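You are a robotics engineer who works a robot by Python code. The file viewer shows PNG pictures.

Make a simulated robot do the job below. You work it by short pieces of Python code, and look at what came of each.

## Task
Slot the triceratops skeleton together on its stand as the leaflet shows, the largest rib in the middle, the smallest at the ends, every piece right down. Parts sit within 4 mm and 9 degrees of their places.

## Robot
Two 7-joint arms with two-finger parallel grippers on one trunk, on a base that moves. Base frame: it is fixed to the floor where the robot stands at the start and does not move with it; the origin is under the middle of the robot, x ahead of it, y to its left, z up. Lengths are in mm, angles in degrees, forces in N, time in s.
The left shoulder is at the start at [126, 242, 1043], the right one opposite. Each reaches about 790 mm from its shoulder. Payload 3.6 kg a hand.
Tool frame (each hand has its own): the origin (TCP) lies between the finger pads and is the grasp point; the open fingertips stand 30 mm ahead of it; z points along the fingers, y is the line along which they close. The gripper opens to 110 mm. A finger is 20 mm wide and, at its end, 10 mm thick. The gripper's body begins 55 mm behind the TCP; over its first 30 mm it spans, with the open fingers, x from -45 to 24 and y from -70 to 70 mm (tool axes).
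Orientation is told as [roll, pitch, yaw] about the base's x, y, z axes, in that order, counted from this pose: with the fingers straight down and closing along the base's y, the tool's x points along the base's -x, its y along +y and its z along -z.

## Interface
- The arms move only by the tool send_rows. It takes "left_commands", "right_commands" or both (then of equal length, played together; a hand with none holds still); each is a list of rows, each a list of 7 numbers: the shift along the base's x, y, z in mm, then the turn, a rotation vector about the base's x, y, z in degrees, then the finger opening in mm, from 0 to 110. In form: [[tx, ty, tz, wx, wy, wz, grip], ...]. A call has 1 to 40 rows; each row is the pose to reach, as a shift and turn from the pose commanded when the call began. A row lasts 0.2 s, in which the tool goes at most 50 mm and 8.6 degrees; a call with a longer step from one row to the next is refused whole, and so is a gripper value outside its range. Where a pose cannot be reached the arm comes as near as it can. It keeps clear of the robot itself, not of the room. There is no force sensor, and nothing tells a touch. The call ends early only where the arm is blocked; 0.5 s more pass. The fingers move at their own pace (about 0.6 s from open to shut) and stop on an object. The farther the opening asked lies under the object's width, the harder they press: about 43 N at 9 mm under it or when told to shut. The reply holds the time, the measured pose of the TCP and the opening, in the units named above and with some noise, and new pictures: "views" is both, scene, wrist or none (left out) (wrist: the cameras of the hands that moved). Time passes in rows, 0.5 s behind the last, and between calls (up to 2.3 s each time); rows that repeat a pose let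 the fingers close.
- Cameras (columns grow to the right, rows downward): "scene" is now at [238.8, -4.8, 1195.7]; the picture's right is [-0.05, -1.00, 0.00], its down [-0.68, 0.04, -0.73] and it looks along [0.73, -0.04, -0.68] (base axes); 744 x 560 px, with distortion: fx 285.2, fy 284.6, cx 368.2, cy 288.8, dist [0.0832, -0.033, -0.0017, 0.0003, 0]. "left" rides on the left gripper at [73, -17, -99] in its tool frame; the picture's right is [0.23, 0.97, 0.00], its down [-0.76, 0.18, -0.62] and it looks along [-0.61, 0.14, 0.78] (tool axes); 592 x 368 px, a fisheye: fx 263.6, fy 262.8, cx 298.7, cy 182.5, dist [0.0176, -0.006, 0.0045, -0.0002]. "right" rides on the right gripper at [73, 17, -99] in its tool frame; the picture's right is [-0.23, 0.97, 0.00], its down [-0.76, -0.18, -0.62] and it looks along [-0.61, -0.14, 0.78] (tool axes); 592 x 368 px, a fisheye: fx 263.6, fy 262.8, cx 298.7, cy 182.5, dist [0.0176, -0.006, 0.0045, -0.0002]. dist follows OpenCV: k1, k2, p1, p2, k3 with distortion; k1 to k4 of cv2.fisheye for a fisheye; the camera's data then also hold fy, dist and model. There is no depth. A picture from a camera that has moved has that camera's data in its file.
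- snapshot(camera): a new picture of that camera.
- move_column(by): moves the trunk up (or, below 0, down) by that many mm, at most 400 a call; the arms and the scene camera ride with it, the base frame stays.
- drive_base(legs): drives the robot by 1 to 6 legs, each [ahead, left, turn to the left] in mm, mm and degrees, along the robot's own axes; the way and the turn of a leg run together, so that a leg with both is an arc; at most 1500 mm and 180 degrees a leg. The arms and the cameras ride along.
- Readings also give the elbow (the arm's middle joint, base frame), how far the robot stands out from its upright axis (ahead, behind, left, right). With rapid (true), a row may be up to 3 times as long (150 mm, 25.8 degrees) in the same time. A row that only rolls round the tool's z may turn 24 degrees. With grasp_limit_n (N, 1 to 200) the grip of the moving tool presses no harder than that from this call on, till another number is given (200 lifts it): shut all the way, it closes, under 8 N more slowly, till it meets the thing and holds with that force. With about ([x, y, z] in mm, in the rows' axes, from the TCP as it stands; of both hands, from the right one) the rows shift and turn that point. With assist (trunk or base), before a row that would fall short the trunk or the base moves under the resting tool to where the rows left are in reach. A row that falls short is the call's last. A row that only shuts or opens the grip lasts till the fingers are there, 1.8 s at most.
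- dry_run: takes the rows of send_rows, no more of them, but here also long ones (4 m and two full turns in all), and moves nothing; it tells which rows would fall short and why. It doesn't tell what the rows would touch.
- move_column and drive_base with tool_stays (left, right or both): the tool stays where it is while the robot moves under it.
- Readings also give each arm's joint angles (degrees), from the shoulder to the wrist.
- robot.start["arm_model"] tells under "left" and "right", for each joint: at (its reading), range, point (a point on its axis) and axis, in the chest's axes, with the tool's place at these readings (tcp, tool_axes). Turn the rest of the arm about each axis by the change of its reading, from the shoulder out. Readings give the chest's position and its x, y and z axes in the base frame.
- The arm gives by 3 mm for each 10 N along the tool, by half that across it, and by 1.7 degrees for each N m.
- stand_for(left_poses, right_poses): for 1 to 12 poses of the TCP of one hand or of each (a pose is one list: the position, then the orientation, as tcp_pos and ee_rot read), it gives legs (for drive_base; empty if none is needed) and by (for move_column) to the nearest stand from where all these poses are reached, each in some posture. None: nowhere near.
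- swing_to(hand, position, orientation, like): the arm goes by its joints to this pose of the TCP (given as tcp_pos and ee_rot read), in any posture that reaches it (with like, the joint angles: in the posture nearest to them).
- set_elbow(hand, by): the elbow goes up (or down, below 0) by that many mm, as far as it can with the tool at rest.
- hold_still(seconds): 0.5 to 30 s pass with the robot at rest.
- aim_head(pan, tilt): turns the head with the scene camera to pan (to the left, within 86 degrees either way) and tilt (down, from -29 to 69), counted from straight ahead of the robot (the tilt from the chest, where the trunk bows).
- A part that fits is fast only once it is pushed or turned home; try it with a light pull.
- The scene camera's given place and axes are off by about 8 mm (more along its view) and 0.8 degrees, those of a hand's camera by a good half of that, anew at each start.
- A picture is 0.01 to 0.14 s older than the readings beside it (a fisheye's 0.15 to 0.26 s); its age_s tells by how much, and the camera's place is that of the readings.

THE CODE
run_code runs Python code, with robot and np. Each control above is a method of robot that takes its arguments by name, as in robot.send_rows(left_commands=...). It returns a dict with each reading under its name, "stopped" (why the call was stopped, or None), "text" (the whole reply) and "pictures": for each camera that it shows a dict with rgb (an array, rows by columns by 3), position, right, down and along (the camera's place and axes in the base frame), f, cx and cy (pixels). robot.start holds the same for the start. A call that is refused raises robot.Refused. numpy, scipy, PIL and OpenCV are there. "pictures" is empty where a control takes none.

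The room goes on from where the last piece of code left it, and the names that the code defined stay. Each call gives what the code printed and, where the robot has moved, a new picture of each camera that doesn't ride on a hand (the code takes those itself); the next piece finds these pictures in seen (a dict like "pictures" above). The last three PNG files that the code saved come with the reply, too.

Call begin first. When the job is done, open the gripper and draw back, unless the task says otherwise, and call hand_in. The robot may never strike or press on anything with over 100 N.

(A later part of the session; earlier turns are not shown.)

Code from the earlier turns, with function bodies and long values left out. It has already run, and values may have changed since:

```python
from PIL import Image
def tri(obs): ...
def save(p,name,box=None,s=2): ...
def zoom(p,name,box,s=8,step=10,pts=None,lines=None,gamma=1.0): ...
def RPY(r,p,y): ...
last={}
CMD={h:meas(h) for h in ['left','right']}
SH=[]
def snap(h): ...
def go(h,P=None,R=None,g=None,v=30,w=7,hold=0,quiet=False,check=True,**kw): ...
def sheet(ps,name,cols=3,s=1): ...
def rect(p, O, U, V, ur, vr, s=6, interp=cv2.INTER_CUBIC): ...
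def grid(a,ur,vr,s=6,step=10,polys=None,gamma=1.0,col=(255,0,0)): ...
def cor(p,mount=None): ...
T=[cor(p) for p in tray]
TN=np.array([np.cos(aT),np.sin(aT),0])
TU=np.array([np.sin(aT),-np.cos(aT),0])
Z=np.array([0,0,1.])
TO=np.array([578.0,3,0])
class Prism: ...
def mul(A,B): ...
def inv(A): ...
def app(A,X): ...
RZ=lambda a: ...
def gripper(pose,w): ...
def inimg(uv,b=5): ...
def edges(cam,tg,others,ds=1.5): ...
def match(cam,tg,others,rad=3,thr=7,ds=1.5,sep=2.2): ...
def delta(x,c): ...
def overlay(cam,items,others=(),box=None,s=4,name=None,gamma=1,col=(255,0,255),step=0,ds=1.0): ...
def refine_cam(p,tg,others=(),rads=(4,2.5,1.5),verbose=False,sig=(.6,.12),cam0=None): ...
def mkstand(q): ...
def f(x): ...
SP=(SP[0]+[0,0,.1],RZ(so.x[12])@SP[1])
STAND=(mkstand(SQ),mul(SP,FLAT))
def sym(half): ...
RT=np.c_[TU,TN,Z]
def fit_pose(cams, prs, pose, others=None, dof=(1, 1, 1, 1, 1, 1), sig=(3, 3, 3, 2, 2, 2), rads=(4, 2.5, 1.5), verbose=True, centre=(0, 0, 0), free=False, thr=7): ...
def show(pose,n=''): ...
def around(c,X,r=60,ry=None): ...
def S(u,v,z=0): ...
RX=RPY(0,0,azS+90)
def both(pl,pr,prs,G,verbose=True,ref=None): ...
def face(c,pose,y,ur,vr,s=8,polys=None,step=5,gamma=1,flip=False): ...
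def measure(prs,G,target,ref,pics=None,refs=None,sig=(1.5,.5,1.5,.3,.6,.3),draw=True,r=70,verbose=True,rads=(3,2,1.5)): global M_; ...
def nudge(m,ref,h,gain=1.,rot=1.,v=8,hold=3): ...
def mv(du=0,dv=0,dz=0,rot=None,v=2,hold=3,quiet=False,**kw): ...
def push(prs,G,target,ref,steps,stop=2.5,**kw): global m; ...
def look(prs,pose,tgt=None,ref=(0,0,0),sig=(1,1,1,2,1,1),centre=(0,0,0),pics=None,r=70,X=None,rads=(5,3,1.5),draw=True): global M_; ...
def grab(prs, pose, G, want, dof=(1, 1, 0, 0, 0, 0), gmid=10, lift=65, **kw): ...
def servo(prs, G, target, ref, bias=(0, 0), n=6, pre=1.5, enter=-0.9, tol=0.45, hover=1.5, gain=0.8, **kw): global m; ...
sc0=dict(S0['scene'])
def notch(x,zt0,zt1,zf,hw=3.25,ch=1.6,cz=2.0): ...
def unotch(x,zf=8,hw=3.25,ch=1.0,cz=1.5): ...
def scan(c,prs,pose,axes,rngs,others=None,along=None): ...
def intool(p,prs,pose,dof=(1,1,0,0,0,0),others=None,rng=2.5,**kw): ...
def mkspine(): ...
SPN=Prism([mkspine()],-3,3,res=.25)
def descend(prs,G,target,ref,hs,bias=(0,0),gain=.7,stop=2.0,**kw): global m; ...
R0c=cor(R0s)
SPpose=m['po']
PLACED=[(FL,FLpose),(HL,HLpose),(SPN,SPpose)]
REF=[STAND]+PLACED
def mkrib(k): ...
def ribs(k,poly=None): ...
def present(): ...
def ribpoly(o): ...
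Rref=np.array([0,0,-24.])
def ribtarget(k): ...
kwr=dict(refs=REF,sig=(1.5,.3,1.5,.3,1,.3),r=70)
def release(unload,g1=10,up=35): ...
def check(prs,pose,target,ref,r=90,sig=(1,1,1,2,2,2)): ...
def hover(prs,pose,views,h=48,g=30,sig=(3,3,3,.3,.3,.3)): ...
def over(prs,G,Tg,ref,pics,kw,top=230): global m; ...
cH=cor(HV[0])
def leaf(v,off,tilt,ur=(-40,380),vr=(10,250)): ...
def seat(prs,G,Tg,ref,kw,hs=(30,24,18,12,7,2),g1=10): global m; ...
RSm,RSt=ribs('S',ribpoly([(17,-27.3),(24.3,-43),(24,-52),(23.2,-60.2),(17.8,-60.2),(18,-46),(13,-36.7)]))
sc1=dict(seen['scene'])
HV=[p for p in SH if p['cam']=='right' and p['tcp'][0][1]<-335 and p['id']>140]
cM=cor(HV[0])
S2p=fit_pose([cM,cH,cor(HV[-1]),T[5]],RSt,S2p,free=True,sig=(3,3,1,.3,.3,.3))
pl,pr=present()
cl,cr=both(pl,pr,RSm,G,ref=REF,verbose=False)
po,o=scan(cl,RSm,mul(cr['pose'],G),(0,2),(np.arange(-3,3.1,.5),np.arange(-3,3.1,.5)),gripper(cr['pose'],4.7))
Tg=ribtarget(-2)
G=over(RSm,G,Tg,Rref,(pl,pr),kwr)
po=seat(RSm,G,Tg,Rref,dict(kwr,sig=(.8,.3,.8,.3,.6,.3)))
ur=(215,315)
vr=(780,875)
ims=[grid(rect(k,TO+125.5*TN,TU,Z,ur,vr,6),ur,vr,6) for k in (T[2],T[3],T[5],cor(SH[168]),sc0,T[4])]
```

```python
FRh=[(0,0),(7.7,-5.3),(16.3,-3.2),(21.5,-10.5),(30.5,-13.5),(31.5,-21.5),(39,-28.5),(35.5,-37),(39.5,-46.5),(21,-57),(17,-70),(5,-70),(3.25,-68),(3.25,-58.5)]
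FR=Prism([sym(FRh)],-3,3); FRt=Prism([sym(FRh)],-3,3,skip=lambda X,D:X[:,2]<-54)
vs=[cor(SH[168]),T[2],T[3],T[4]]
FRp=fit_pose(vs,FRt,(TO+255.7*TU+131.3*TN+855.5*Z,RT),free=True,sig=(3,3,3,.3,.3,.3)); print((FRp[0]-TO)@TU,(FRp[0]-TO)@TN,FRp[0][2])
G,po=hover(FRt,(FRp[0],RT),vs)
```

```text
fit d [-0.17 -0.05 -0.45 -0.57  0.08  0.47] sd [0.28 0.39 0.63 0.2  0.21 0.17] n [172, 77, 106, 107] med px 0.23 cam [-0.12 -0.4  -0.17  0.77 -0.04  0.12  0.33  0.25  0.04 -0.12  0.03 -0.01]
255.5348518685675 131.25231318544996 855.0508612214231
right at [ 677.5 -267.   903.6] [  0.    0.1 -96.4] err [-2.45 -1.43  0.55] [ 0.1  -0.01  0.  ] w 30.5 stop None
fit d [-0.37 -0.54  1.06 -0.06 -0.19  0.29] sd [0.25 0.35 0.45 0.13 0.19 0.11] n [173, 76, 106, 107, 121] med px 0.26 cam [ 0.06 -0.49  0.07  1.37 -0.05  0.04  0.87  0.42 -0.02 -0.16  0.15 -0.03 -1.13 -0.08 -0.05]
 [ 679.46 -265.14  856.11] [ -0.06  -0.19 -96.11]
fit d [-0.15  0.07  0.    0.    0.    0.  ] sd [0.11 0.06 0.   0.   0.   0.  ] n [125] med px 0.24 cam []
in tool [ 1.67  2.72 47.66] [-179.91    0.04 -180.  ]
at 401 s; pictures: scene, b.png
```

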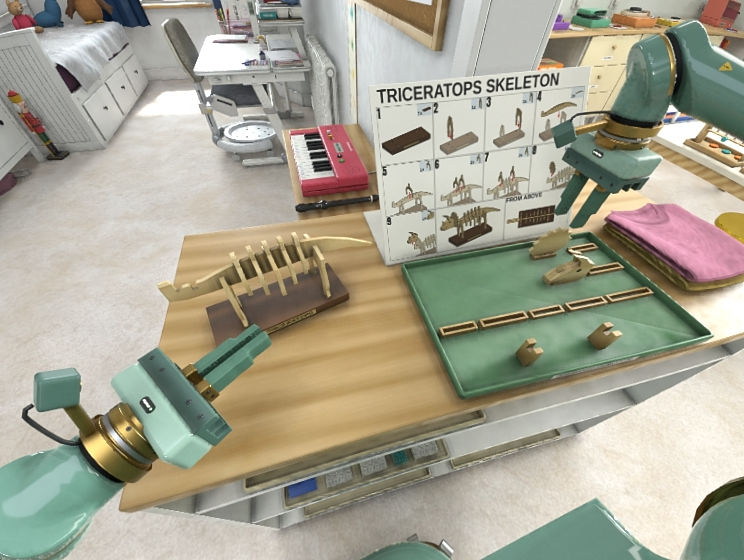

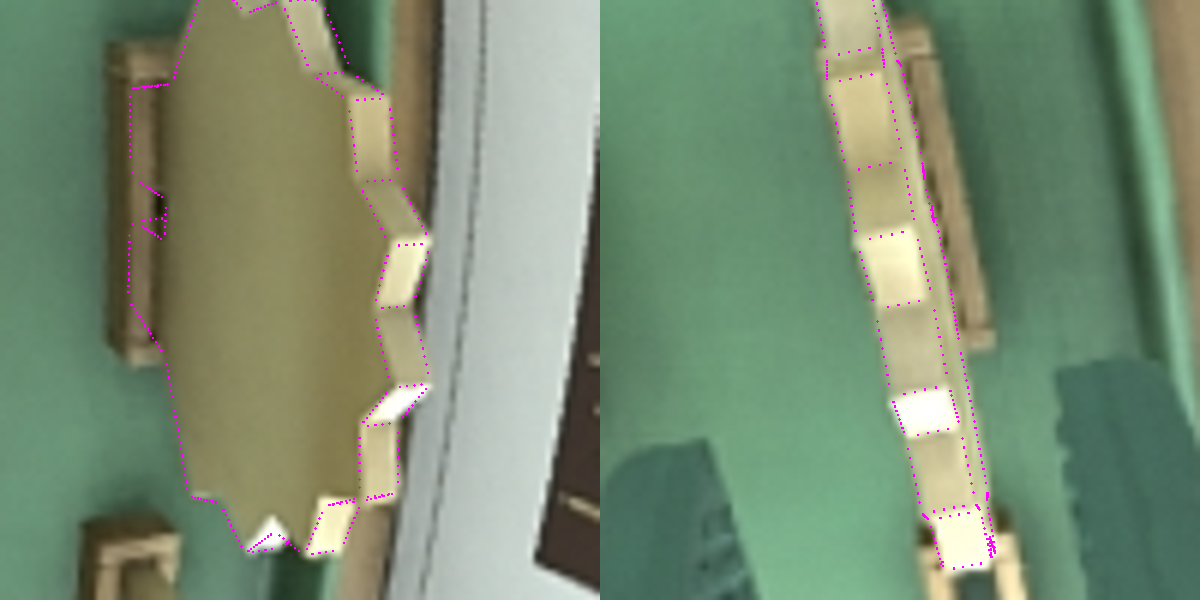

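```python
G=grab(FRt,po,G,(0,0,7),lift=85)
P=CMD['right'][0]; go('right',[P[0]-30,P[1],1000],quiet=True,v=20); go('right',[590,-40,1000],RPY(0,0,-60),quiet=True); go('right',S(60,-90,195),RX,quiet=True); go('right',S(-5,-90,165),hold=3,v=15)
pl,pr=snap('left'),snap('right'); cl,cr=both(pl,pr,FR,G,ref=REF); po=mul(cr['pose'],G)
save(face(cl,po,3,(-48,48),(-80,5),10,[np.r_[FR.loops[0],FR.loops[0][:1]]]),'c.png',s=1)
```

```text
right at [ 679.4 -264.1  872.3] [ -0.1   0.1 -96.4] err [-3.44  0.12  1.91] [0.11 0.09 0.  ] w 30.5 stop None
fit d [0.02 0.14 0.   0.   0.   0.  ] sd [0.12 0.05 0.   0.   0.   0.  ] n [140] med px 0.27 cam []
in tool [-0.29 -0.23 15.86] [-179.86    0.03  179.93]
right at [ 680.6 -264.   863.4] [ -0.1   0.1 -96.4] err [-2.03  0.43  1.01] [0.11 0.09 0.  ] w 30.5 stop None
fit d [0.   0.26 0.   0.   0.   0.  ] sd [0.11 0.05 0.   0.   0.   0.  ] n [149] med px 0.3 cam []
in tool [-1.48 -0.75  6.91] [-179.84    0.06  179.97]
right at [ 680.6 -264.1  863.6] [  0.    0.1 -96.4] err [-1.43  0.26  1.21] [ 0.1  -0.01  0.  ] w 30.5 stop None
right at [ 680.7 -265.7  862.8] [ -0.1   0.1 -96.4] err [-1.33 -1.34  0.41] [0.11 0.09 0.  ] w 5.4 stop None
fit d [0.15 0.02 0.   0.   0.   0.  ] sd [0.14 0.06 0.   0.   0.   0.  ] n [77] med px 0.29 cam []
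in tool [-0.35 -0.06  6.65] [-179.85    0.1   179.97]
right at [ 681.3 -267.4  948.4] [ -0.1   0.1 -96.4] err [-0.73 -3.04  1.01] [0.11 0.09 0.  ] w 5.4 stop None
fit d [-0.17  0.11  0.    0.    0.    0.  ] sd [0.15 0.06 0.   0.   0.   0.  ] n [72] med px 0.32 cam []
in tool [-0.18  0.05  6.65] [-179.85    0.1   179.97]
right at [639.5 235.6 969.2] [ 0.3  0.  10.1] err [-0.39 -1.28  0.74] [ 0.3   0.05 -0.23] w 5.4 stop None
cam 282 right shift [ 0.52 -1.13 -0.98  0.21  0.04  0.  ] n 1054 rms 0.37
cam 281 left shift [ 1.11 -1.26 -0.95  0.24 -0.26 -0.1 ] n 1466 rms 0.44
at 416 s; pictures: scene, a.png, c.png
```

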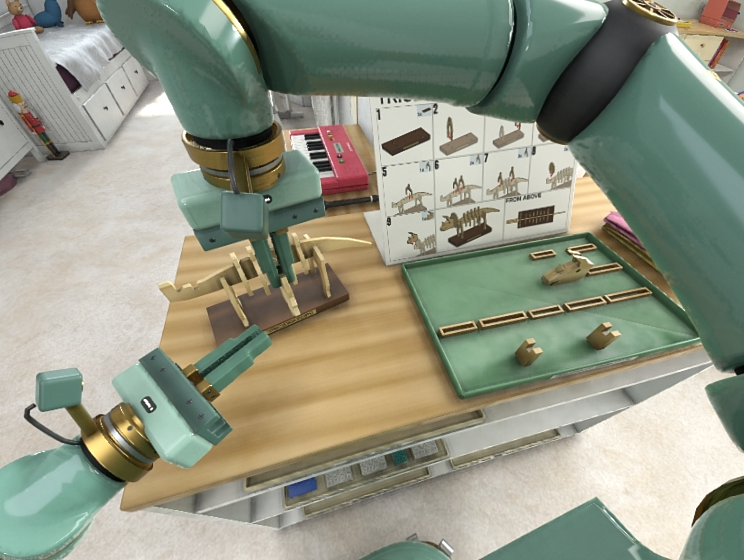

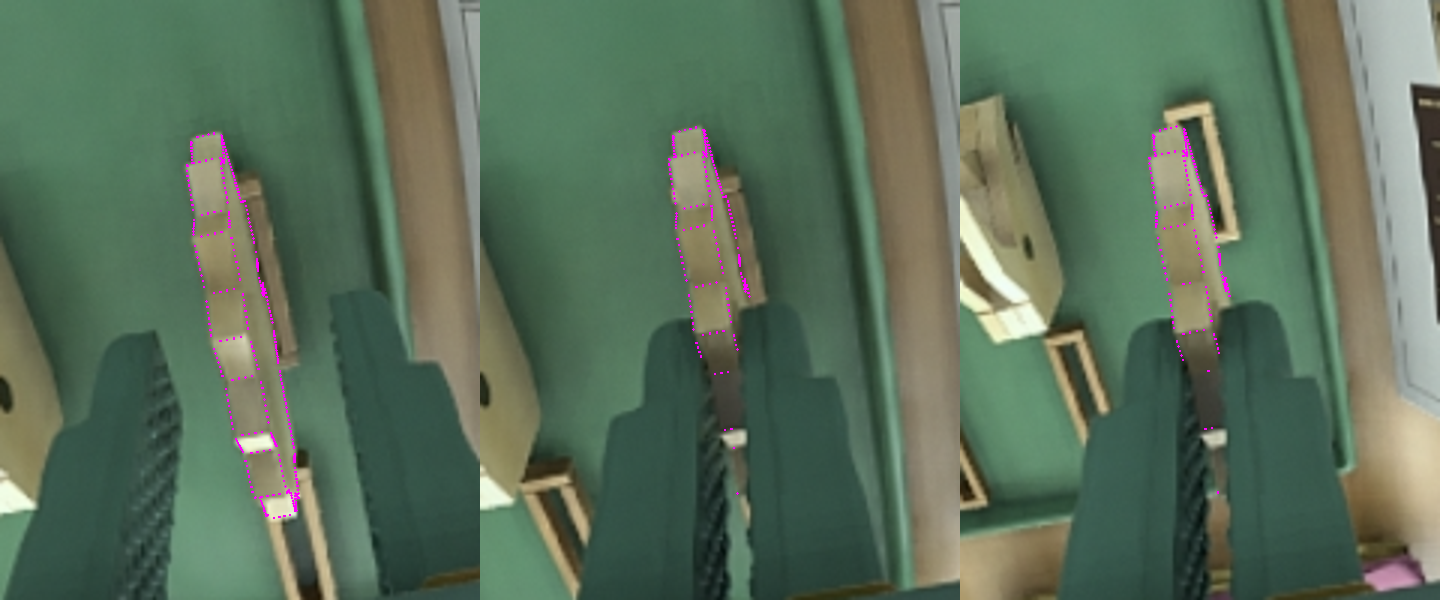

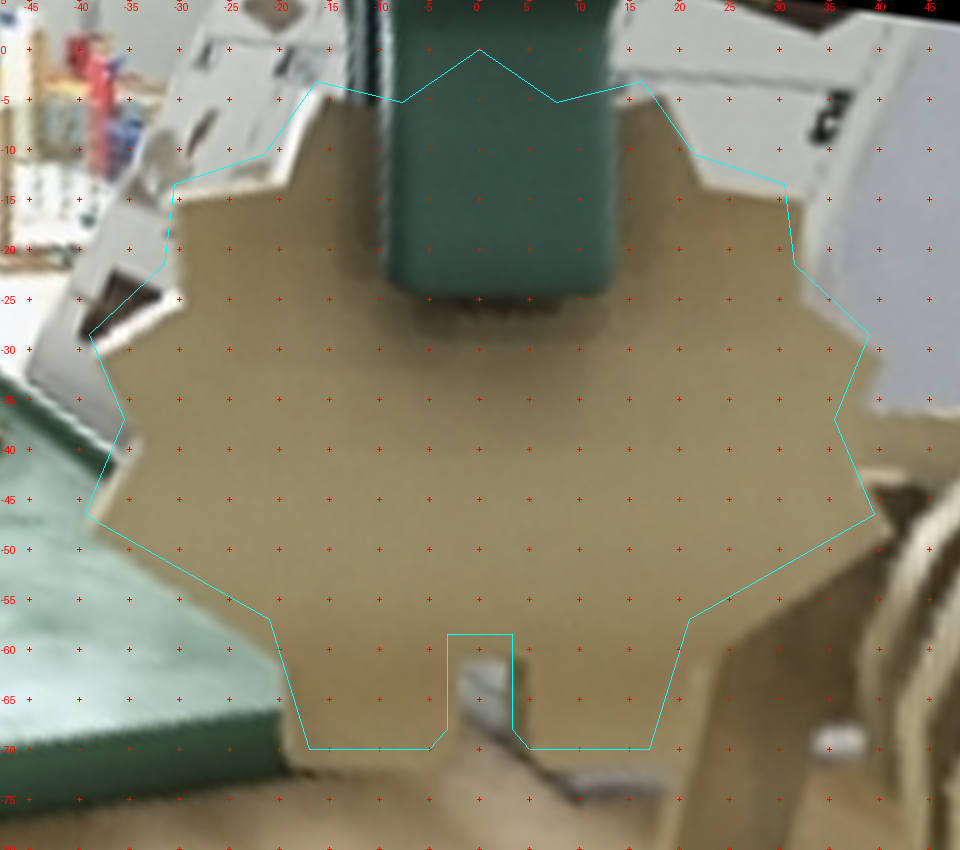

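```python
FRh=[(0,0),(7.5,-6),(16.7,-3),(21,-12),(31,-13.6),(30.8,-24),(39,-29),(35.3,-37.8),(39.8,-46.6),(21.3,-59.5),(19,-70.3),(5,-70.3),(3.25,-68.3),(3.25,-59.3)]
FR=Prism([sym(FRh)],-3,3); Fref=np.array([0,0,-59.3]); G=mul(G,(np.array([1.4,0,-1.7]),np.eye(3)))
Tg=mul(SPpose,(np.array([-102,0,13.7+59.3]),RZ(90)))
m=measure(FR,G,Tg,Fref,pics=(pl,pr),draw=False,verbose=False,**kwr); G=m['G']; show(G,'G')
go('right',S(-5,-90,210),quiet=True); go('right',S(-101,-70,210),quiet=True); go('right',S(-101,0,205),v=15,quiet=True); go('right',S(-101,0,190),v=10,hold=3); print(last['right_joint angles'])
m=measure(FR,G,Tg,Fref,**dict(kwr,r=80)); show(m['G'],'G')
```

```text
ERR u,v,z [ 98.61 -88.45  10.45] rot [0.37 0.15 0.61]  (own cam only [ 98.47 -88.51  10.55] )
G [-1.17  0.01  8.44] [-179.95    0.55  179.04]
right at [710.2 344.6 993. ] [ 0.2  0.  10.1] err [-1.02 -2.86 -0.46] [ 0.2   0.04 -0.23] w 5.4 stop None
[124.2, -8.5, -90.6, 59.4, -112.8, 117.9, -161.0]
cam 284 right shift [ 0.7  -0.21  0.12  0.01 -0.06 -0.12] n 1609 rms 0.43
cam 283 left shift [ 1.31 -1.04 -0.81  0.16 -0.24  0.01] n 1571 rms 0.44
fit d [-0.72 -0.19 -0.03  0.13  0.55 -0.87] sd [0.13 0.07 0.09 0.1  0.16 0.11] n [143, 97] med px 0.22 cam []
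ERR u,v,z [ 3.24  0.64 34.91] rot [-0.15  0.03 -0.31]  (own cam only [ 3.04  1.35 34.95] )
G [-1.03 -0.32  8.47] [-179.82    0.    179.91]
at 421 s; pictures: scene, a.png
```

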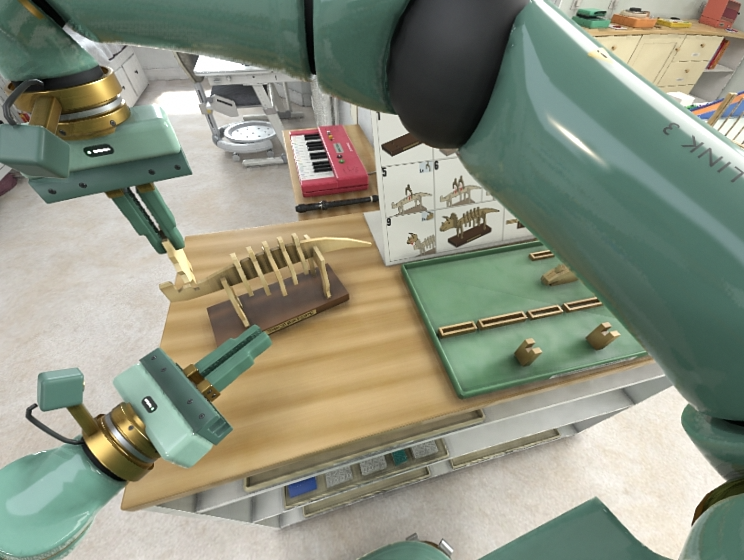

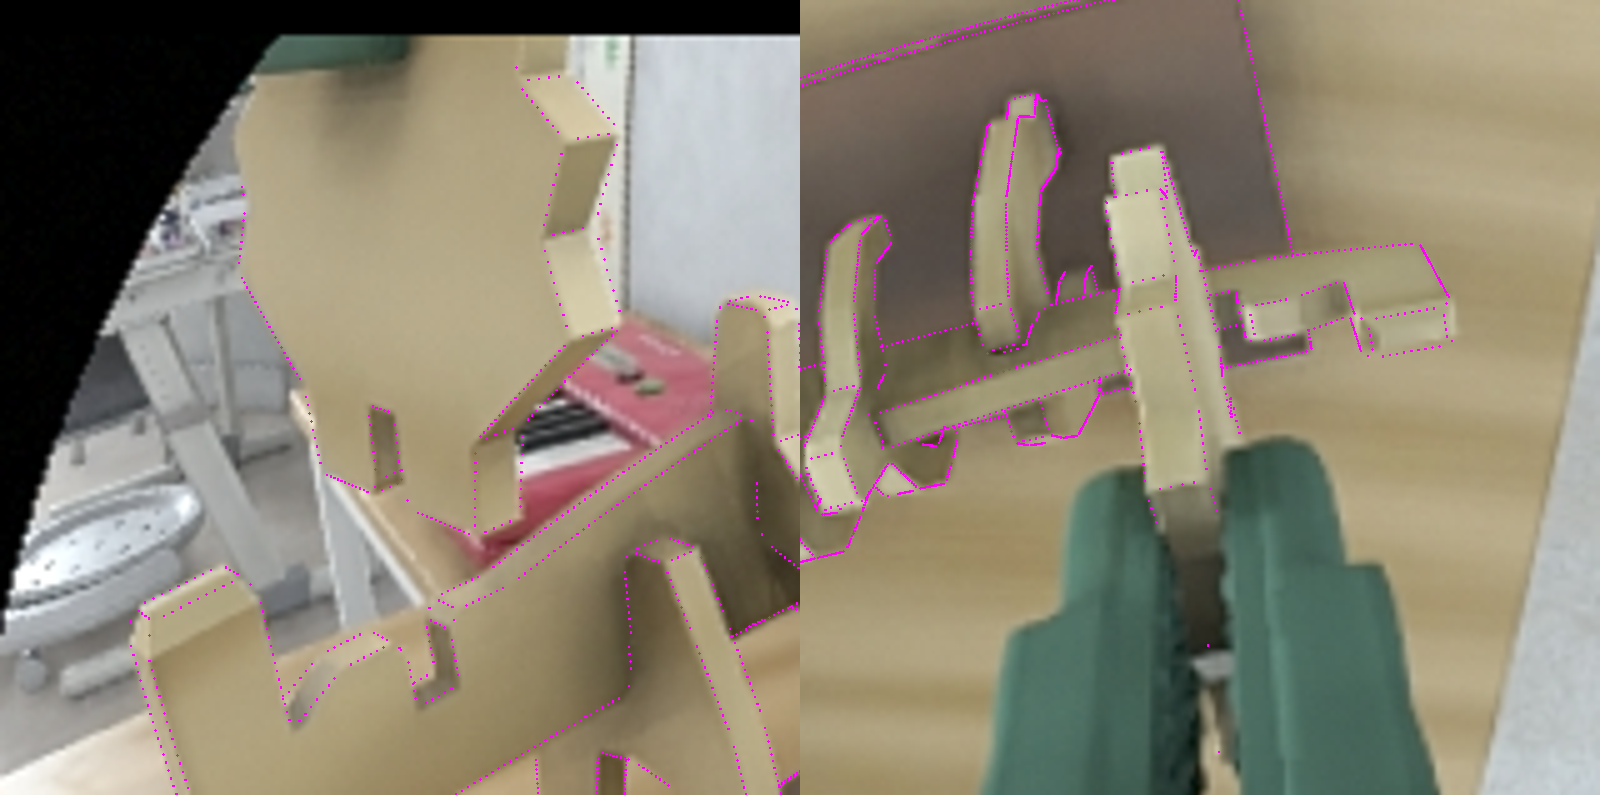

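```python
G=m['G']; kwf=dict(kwr,sig=(.8,.3,.8,.3,.6,.3),r=80)
descend(FR,G,Tg,Fref,[27,23,17,12,7,3],gain=.8,stop=1.8,**kwf)
```

```text
ERR u,v,z [-0.62  0.69 28.24] rot [-0.06 -0.01 -0.44]  (own cam only [-0.64  0.66 28.08] )
ERR u,v,z [-0.62 -0.65 23.58] rot [-0.08 -0.15 -0.42]  (own cam only [-0.69 -0.49 22.81] )
ERR u,v,z [ 0.51 -0.66 16.26] rot [-0.06 -0.07 -0.43]  (own cam only [ 0.5  -0.53 15.27] )
ERR u,v,z [ 0.1  -0.08 11.39] rot [ 0.2  -0.01 -0.1 ]  (own cam only [ 0.13 -0.18 11.01] )
ERR u,v,z [0.07 0.05 7.58] rot [ 0.19  0.02 -0.09]  (own cam only [ 0.12 -0.08  7.19] )
ERR u,v,z [-0.47 -0.07  3.06] rot [-0.05  0.15 -0.18]  (own cam only [-0.45 -0.14  2.98] )
at 427 s; pictures: scene, a.png
```

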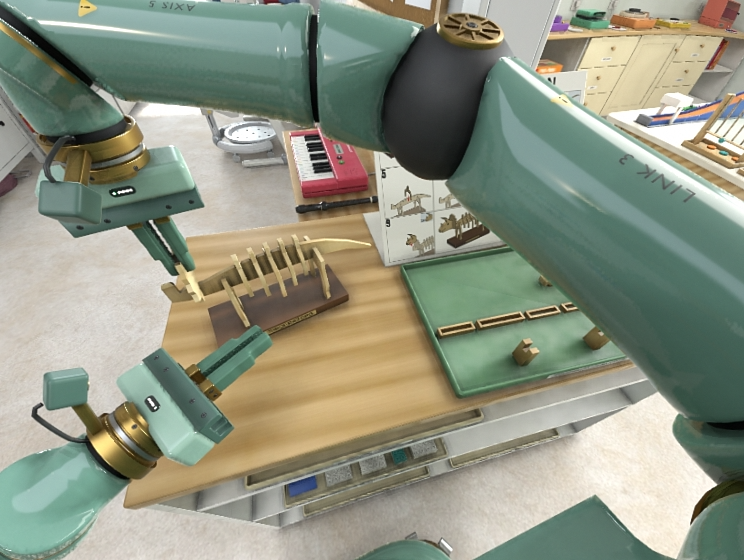

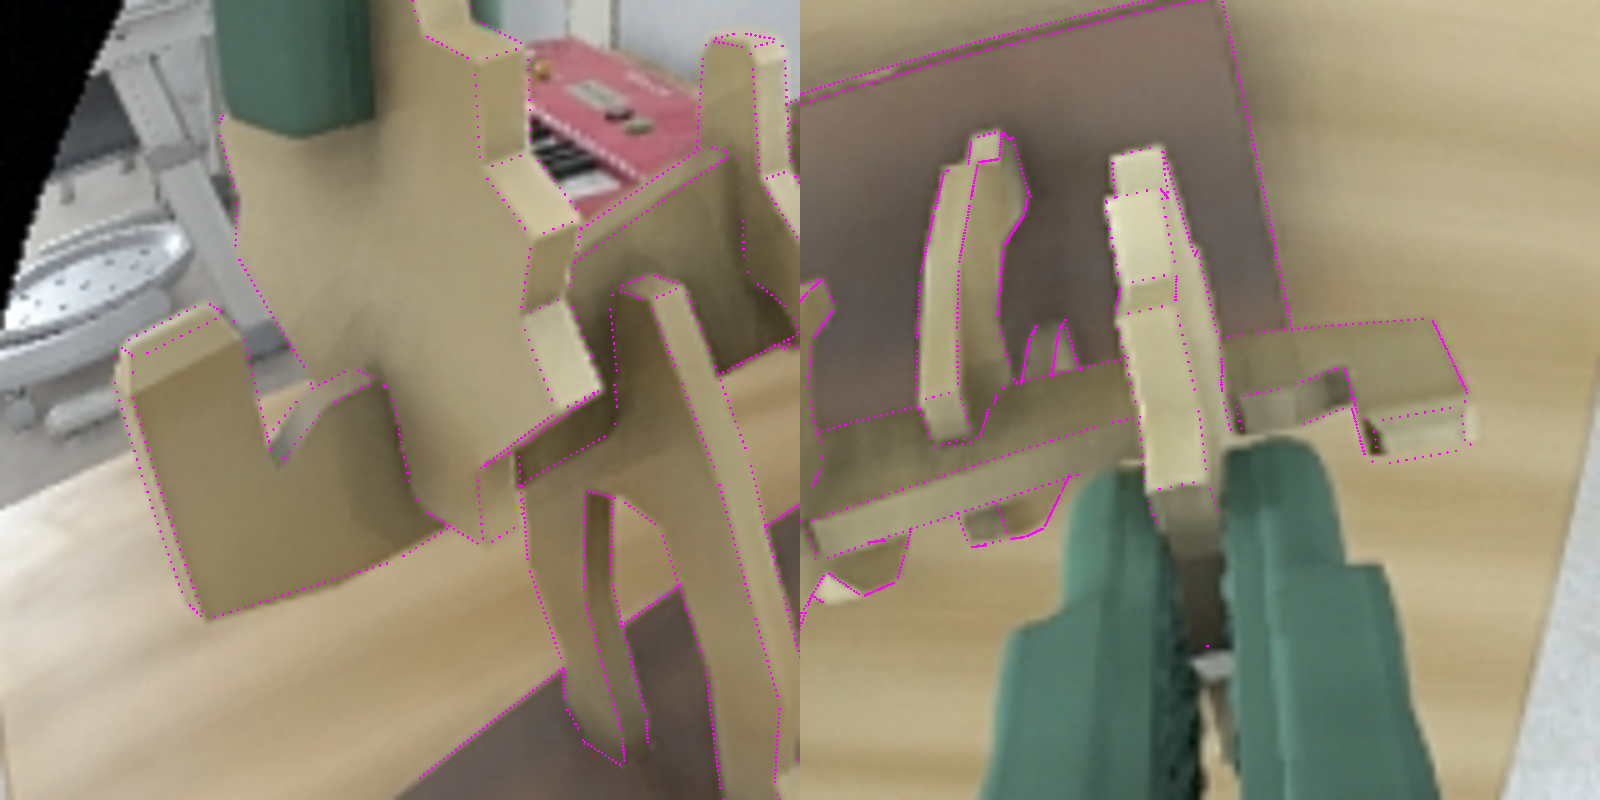

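```python
def spine_state(pl,pr,extra=()):
    base=[STAND,PLACED[0],PLACED[1]]; gl=gripper(cor(pl)['pose'],pl['w']); gr=gripper(cor(pr)['pose'],pr['w']); rest=PLACED[2:]+list(extra)
    cl=refine_cam(pl,base,rest+gr); cr=refine_cam(pr,base,rest+gl)
    po=fit_pose([cl,cr],SPN,SPpose,others=base+PLACED[3:]+list(extra)+gl+gr,sig=(1,1,2,1,2,1),rads=(4,2.5,1.5),verbose=False)
    print('   spine at front/hind notch',SP[1].T@(app(po,[-68,0,0])-app(SPpose,[-68,0,0])),SP[1].T@(app(po,[68,0,0])-app(SPpose,[68,0,0])))
spine_state(*m['pics'],[(FR,m['po'])])
descend(FR,G,Tg,Fref,[1.0],gain=.3,**kwf); spine_state(*m['pics'],[(FR,m['po'])])
if m['e'][2]>0.1:
    descend(FR,G,Tg,Fref,[-0.3],gain=0,**kwf); spine_state(*m['pics'],[(FR,m['po'])])
```

```text
spine at front/hind notch [-0.5   0.1   0.08] [-0.5   0.11  0.19]
ERR u,v,z [-0.55 -0.16  1.42] rot [ 0.02  0.13 -0.16]  (own cam only [-0.56 -0.23  1.1 ] )
   spine at front/hind notch [-0.54  0.13  0.1 ] [-0.54  0.18  0.16]
ERR u,v,z [-0.26  0.01 -0.33] rot [ 0.02  0.21 -0.2 ]  (own cam only [-0.21  0.09 -0.92] )
   spine at front/hind notch [-0.3   0.2  -0.14] [-0.3   0.05  1.12]
at 428 s; pictures: scene, a.png
```

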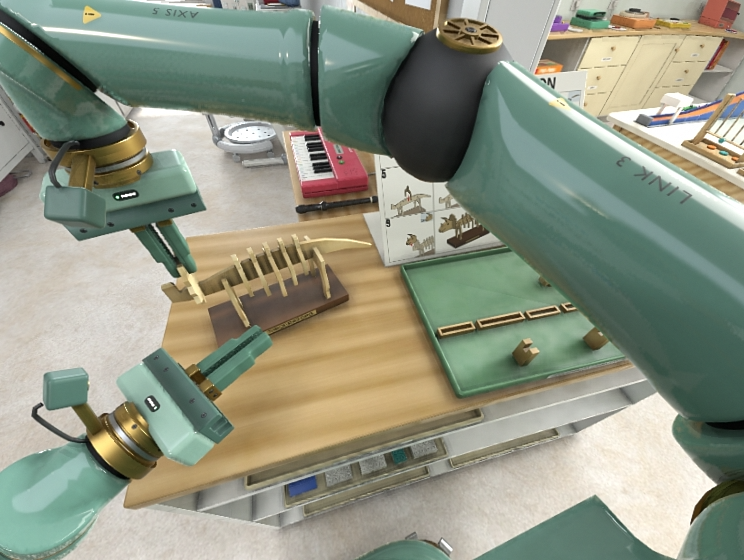

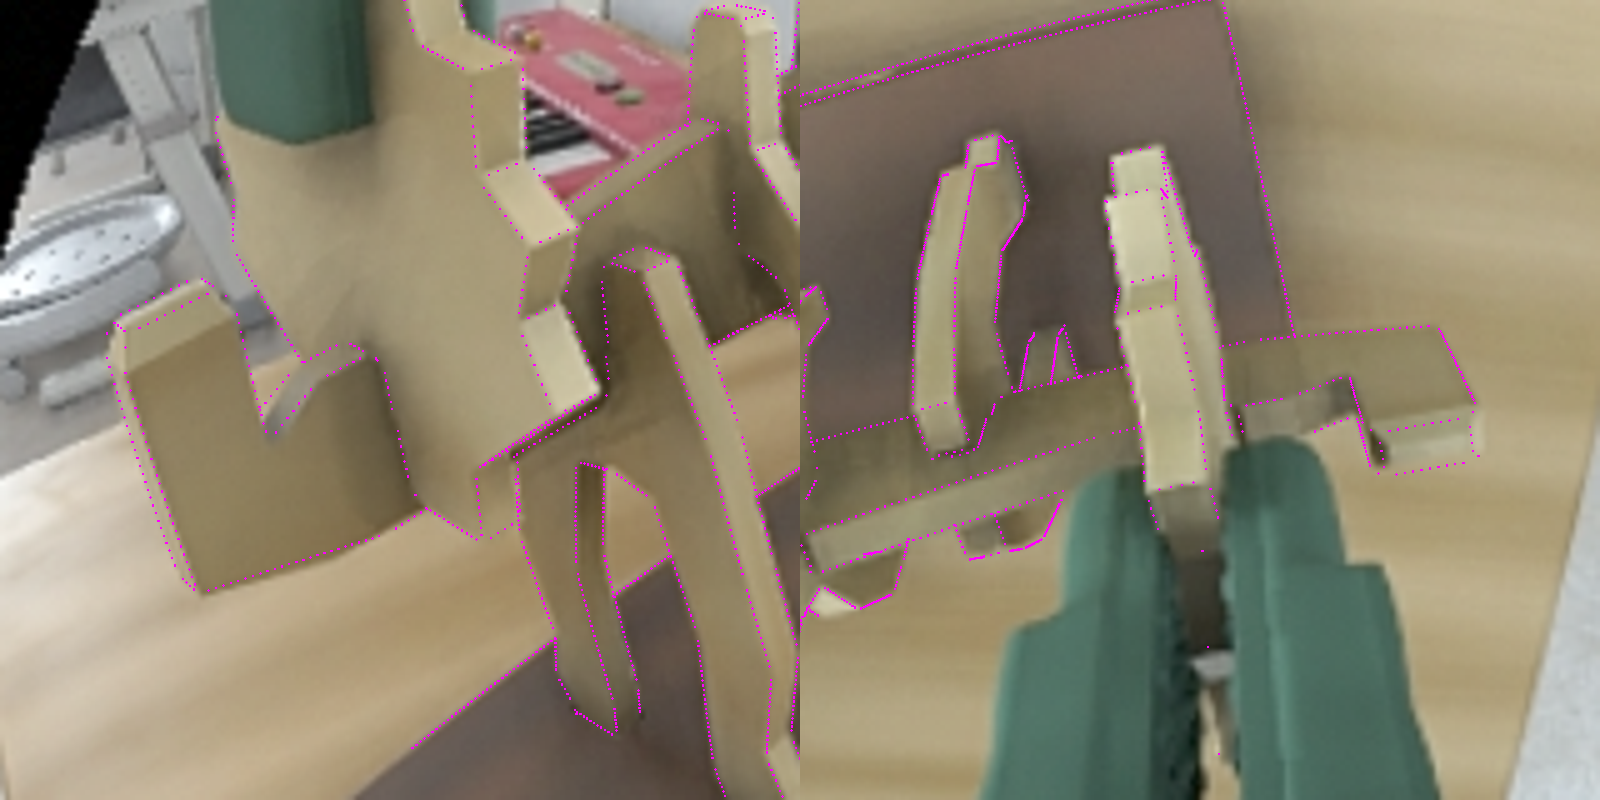

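```python
go('right',g=12,hold=3,check=False); go('right',g=20,hold=1,check=False,quiet=True); mv(dz=12,v=4,hold=0,quiet=True); mv(dz=28,v=10,quiet=True)
po=check(FR,m['po'],Tg,Fref); FRpose=po; spine_state(SH[-2],SH[-1],[(FR,po)]); PLACED.append((FR,po)); REF.append(PLACED[-1])
ur=(205,315);vr=(778,870)
ims=[grid(rect(k,TO+n*TN,TU,Z,ur,vr,5),ur,vr,5) for k,n in ((T[2],58),(T[3],58),(cor(SH[168]),58),(sc0,58),(R0c,58),(cor(SH[274]),76))]
sheet(ims,'b.png',cols=3)
print([(p['id'],p['tcp'][0]) for p in SH if p['cam']=='right' and 270<p['id']<281])
```

```text
right at [709.  348.6 955.8] [ 0.2  0.  10.1] err [-1.88 -0.85 -0.91] [ 0.2   0.04 -0.23] w 11.9 stop None
fit d [ 0.1   0.21  0.33 -0.26 -0.28  0.09] sd [0.13 0.07 0.07 0.09 0.15 0.09] n [193, 147] med px 0.19 cam []
SEAT u,v,z [-0.47  0.11  0.01] rot [ 0.3  -0.05 -0.11]
   spine at front/hind notch [-0.37  0.28 -0.02] [-0.37  0.16  0.21]
[(271, array([720.4, 291.3, 944.4])), (273, array([718.9, 291.8, 943.6])), (275, array([719.4, 289.6, 980.8])), (276, array([ 677.5, -267. ,  903.6])), (277, array([ 679.4, -264.1,  872.3])), (278, array([ 680.6, -264. ,  863.4])), (279, array([ 680.7, -265.7,  862.8])), (280, array([ 681.3, -267.4,  948.4]))]
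at 432 s; pictures: scene, a.png, b.png
```

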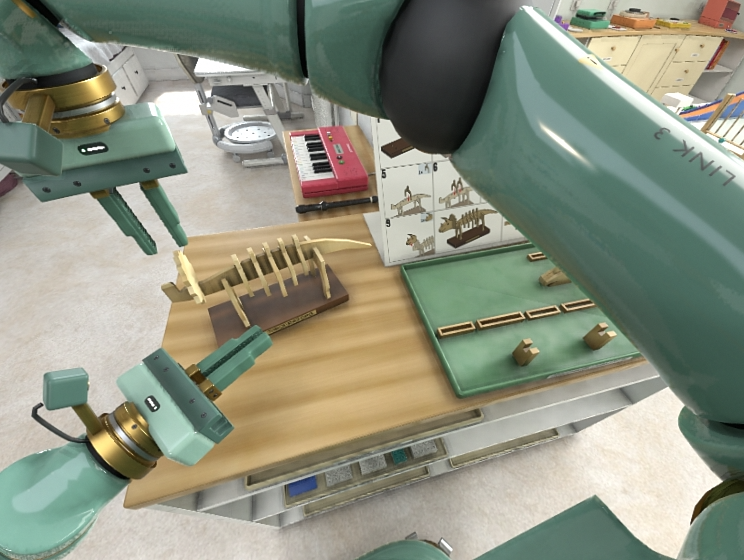

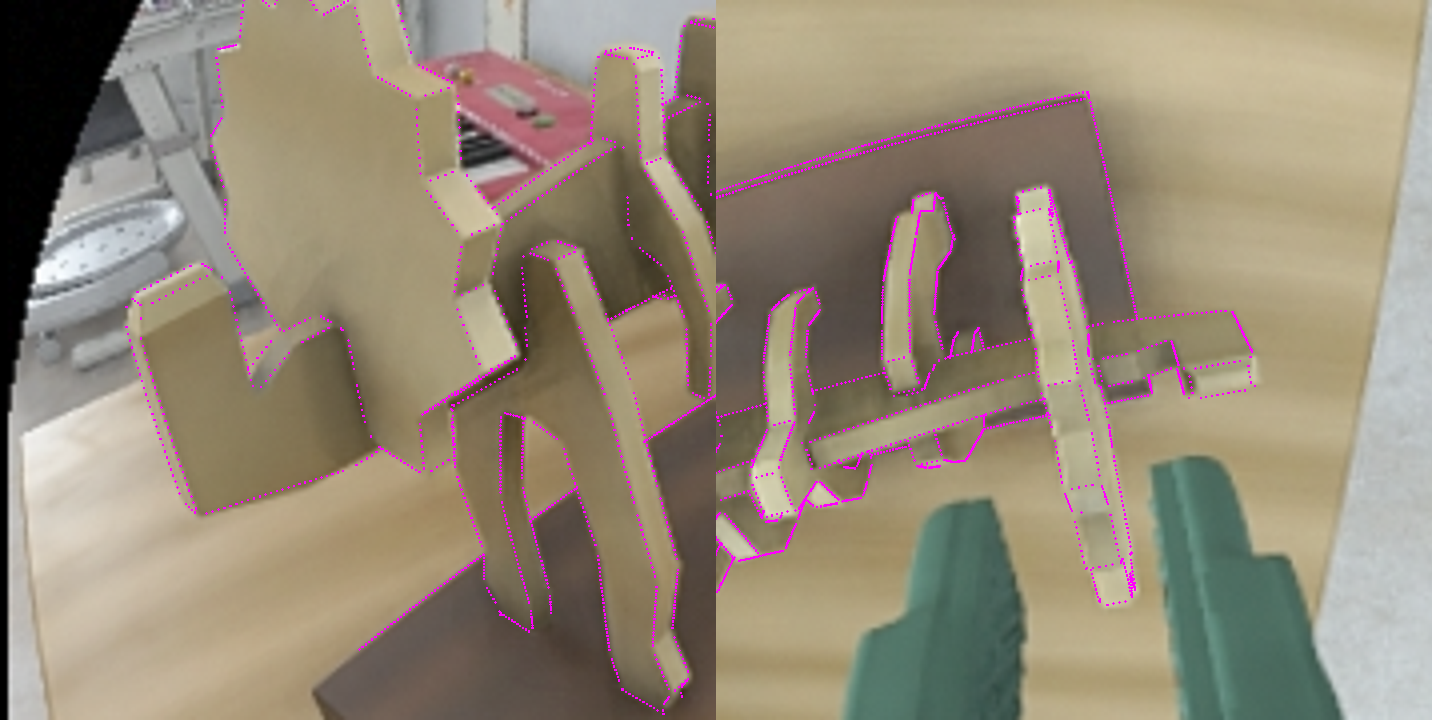

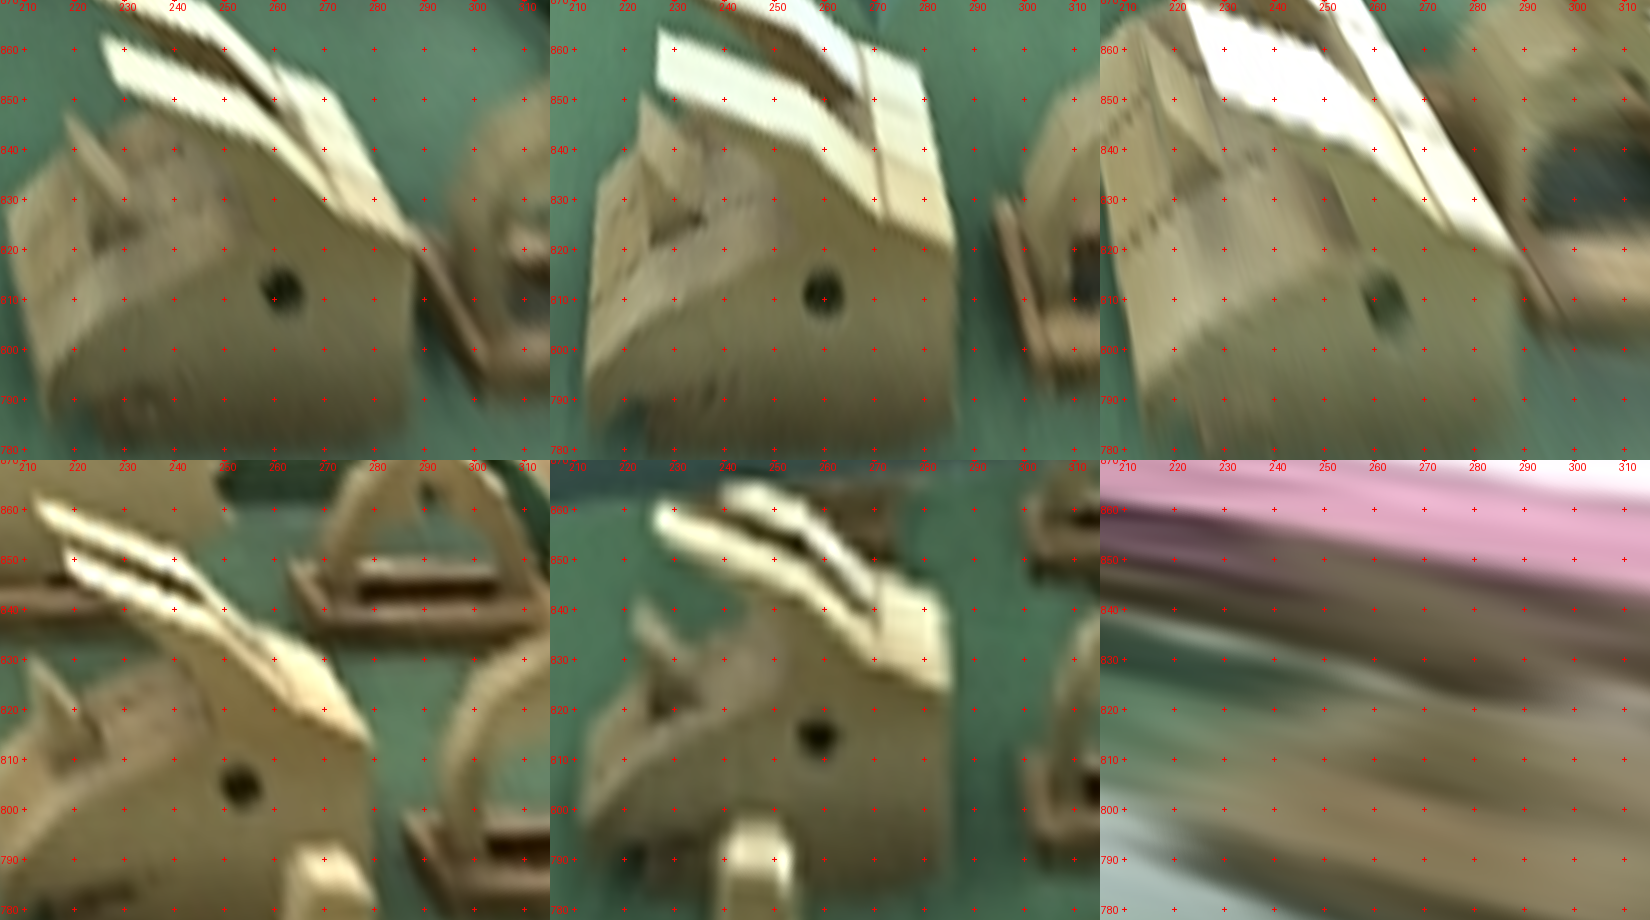

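```python
go('right',S(-101,-20,215),quiet=True,g=45); go('right',S(0,-60,215),quiet=True); go('right',[590,-50,1000],RPY(0,0,-70),quiet=True)
HP=TO+255*TU+65*TN; hv=[]
for d,z,y in [((-20,-55),905,-60),((0,-45),905,-96.4),((-15,55),905,-96.4),((0,0),915,-96.4)]:
    try:
        go('right',HP+d[0]*TU+d[1]*TN+[0,0,z+25],RPY(0,0,y),quiet=True); go('right',HP+d[0]*TU+d[1]*TN+[0,0,z],hold=3); hv.append(cor(snap('right')))
    except RuntimeError as e: print(e)
sheet([zoom(k,None,tuple(int(x) for x in around(k,HP+[0,0,820],70)),5) for k in hv],'a.png',cols=2)
```

```text
right at [ 560.7 -234.7  904.5] [  0.    0.3 -60.3] err [-1.04 -3.05 -0.5 ] [ 0.26  0.15 -0.3 ] w 45.4 stop None
right at [ 568.7 -255.9  905.6] [ -0.3   0.  -96.5] err [-0.75 -3.26  0.6 ] [ 0.03  0.3  -0.1 ] w 45.4 stop None
right at [ 668.7 -251.2  904.6] [ -0.2   0.  -96.5] err [-1.8  -2.32 -0.4 ] [ 0.02  0.2  -0.1 ] w 45.4 stop None
right at [ 613.4 -257.6  915. ] [ -0.2   0.2 -96.5] err [-0.77  0.06  0.  ] [ 0.22  0.18 -0.1 ] w 45.4 stop None
at 446 s; pictures: scene, a.png
```

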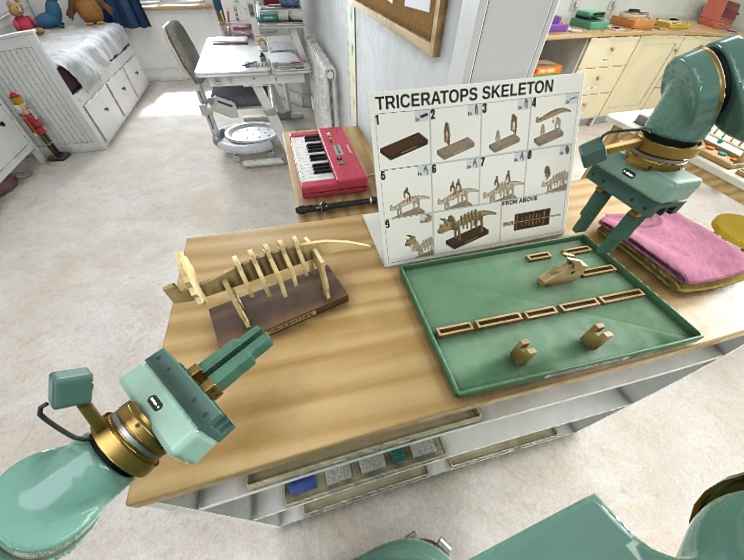

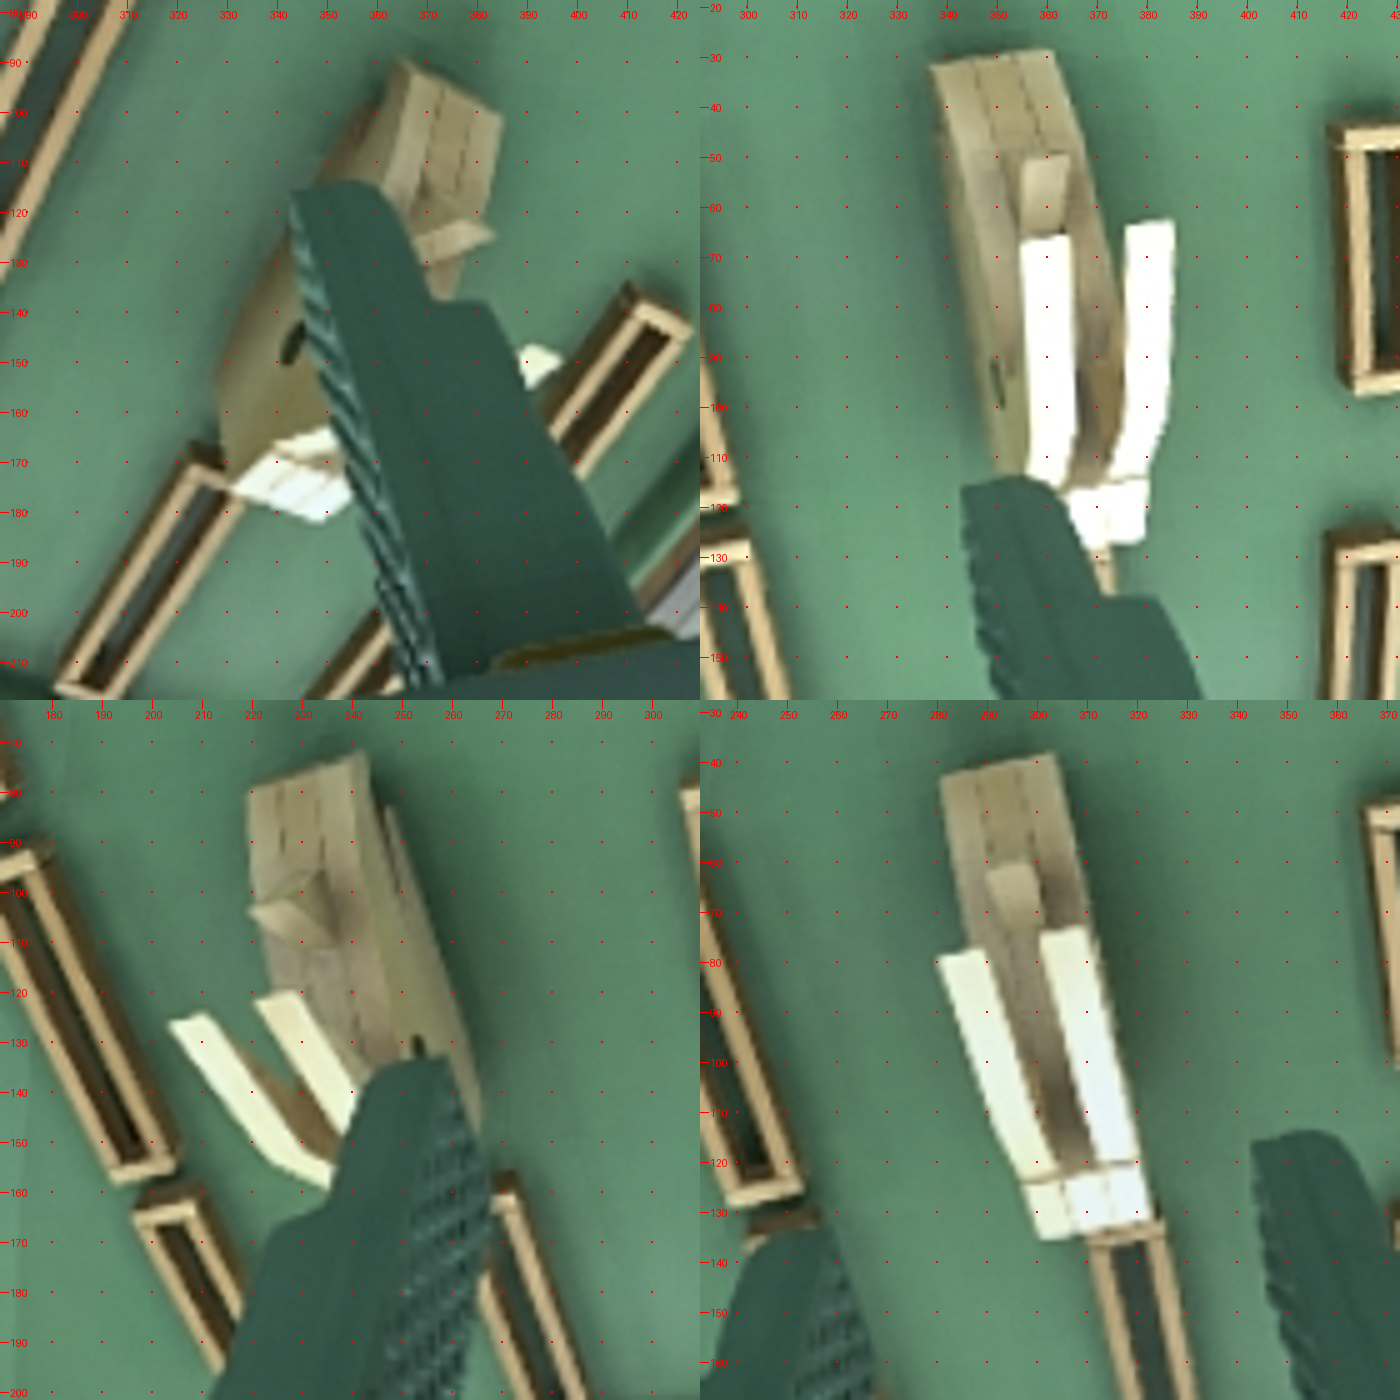

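```python
for n,o in [('beak near',[(0,(364.3,89.3)),(1,(336.3,31.7)),(2,(219.2,79.5)),(3,(280.5,43))]),('beak far',[(0,(385,100.7)),(1,(361,28.3)),(2,(242.3,71.7)),(3,(303.5,38))]),
  ('horn near',[(1,(354.7,66.7)),(2,(203,126)),(3,(279.7,78.7))]),('horn far',[(1,(385,62.5)),(2,(229,119.5)),(3,(309.5,72.7))]),
  ('back near',[(0,(330.5,175.5)),(3,(300.7,135.7))]),('back far',[(0,(348.5,182)),(1,(379.3,126.5)),(3,(323.3,131.5))]),('nose horn near',[(1,(355.3,50.5)),(2,(219.3,103.5)),(3,(289.7,62))])]:
    X,e=tri([(hv[i],uv) for i,uv in o]); print(n,np.array([(X-TO)@TU,(X-TO)@TN,X[2]]),np.array(e))
ur=(205,295);vr=(778,865)
ims=[grid(rect(k,TO+n*TN,TU,Z,ur,vr,7),ur,vr,7,5) for k,n in ((T[3],56),(R0c,56),(cor(SH[276]),74.5))]
sheet(ims,'b.png',cols=3)
```

```text
beak near [212.7   55.35 795.36] [1.03 1.15 1.16 1.02]
beak far [212.5   75.4  796.43] [0.4  0.71 0.67 1.22]
horn near [226.11  56.19 858.39] [0.62 0.66 1.26]
horn far [226.53  74.4  857.64] [0.32 0.92 1.21]
back near [284.49  56.24 826.35] [0.43 0.45]
back far [285.46  74.92 825.18] [0.11 0.7  0.76]
nose horn near [222.37  62.25 832.78] [0.29 0.56 0.83]
at 446 s; pictures: b.png
```

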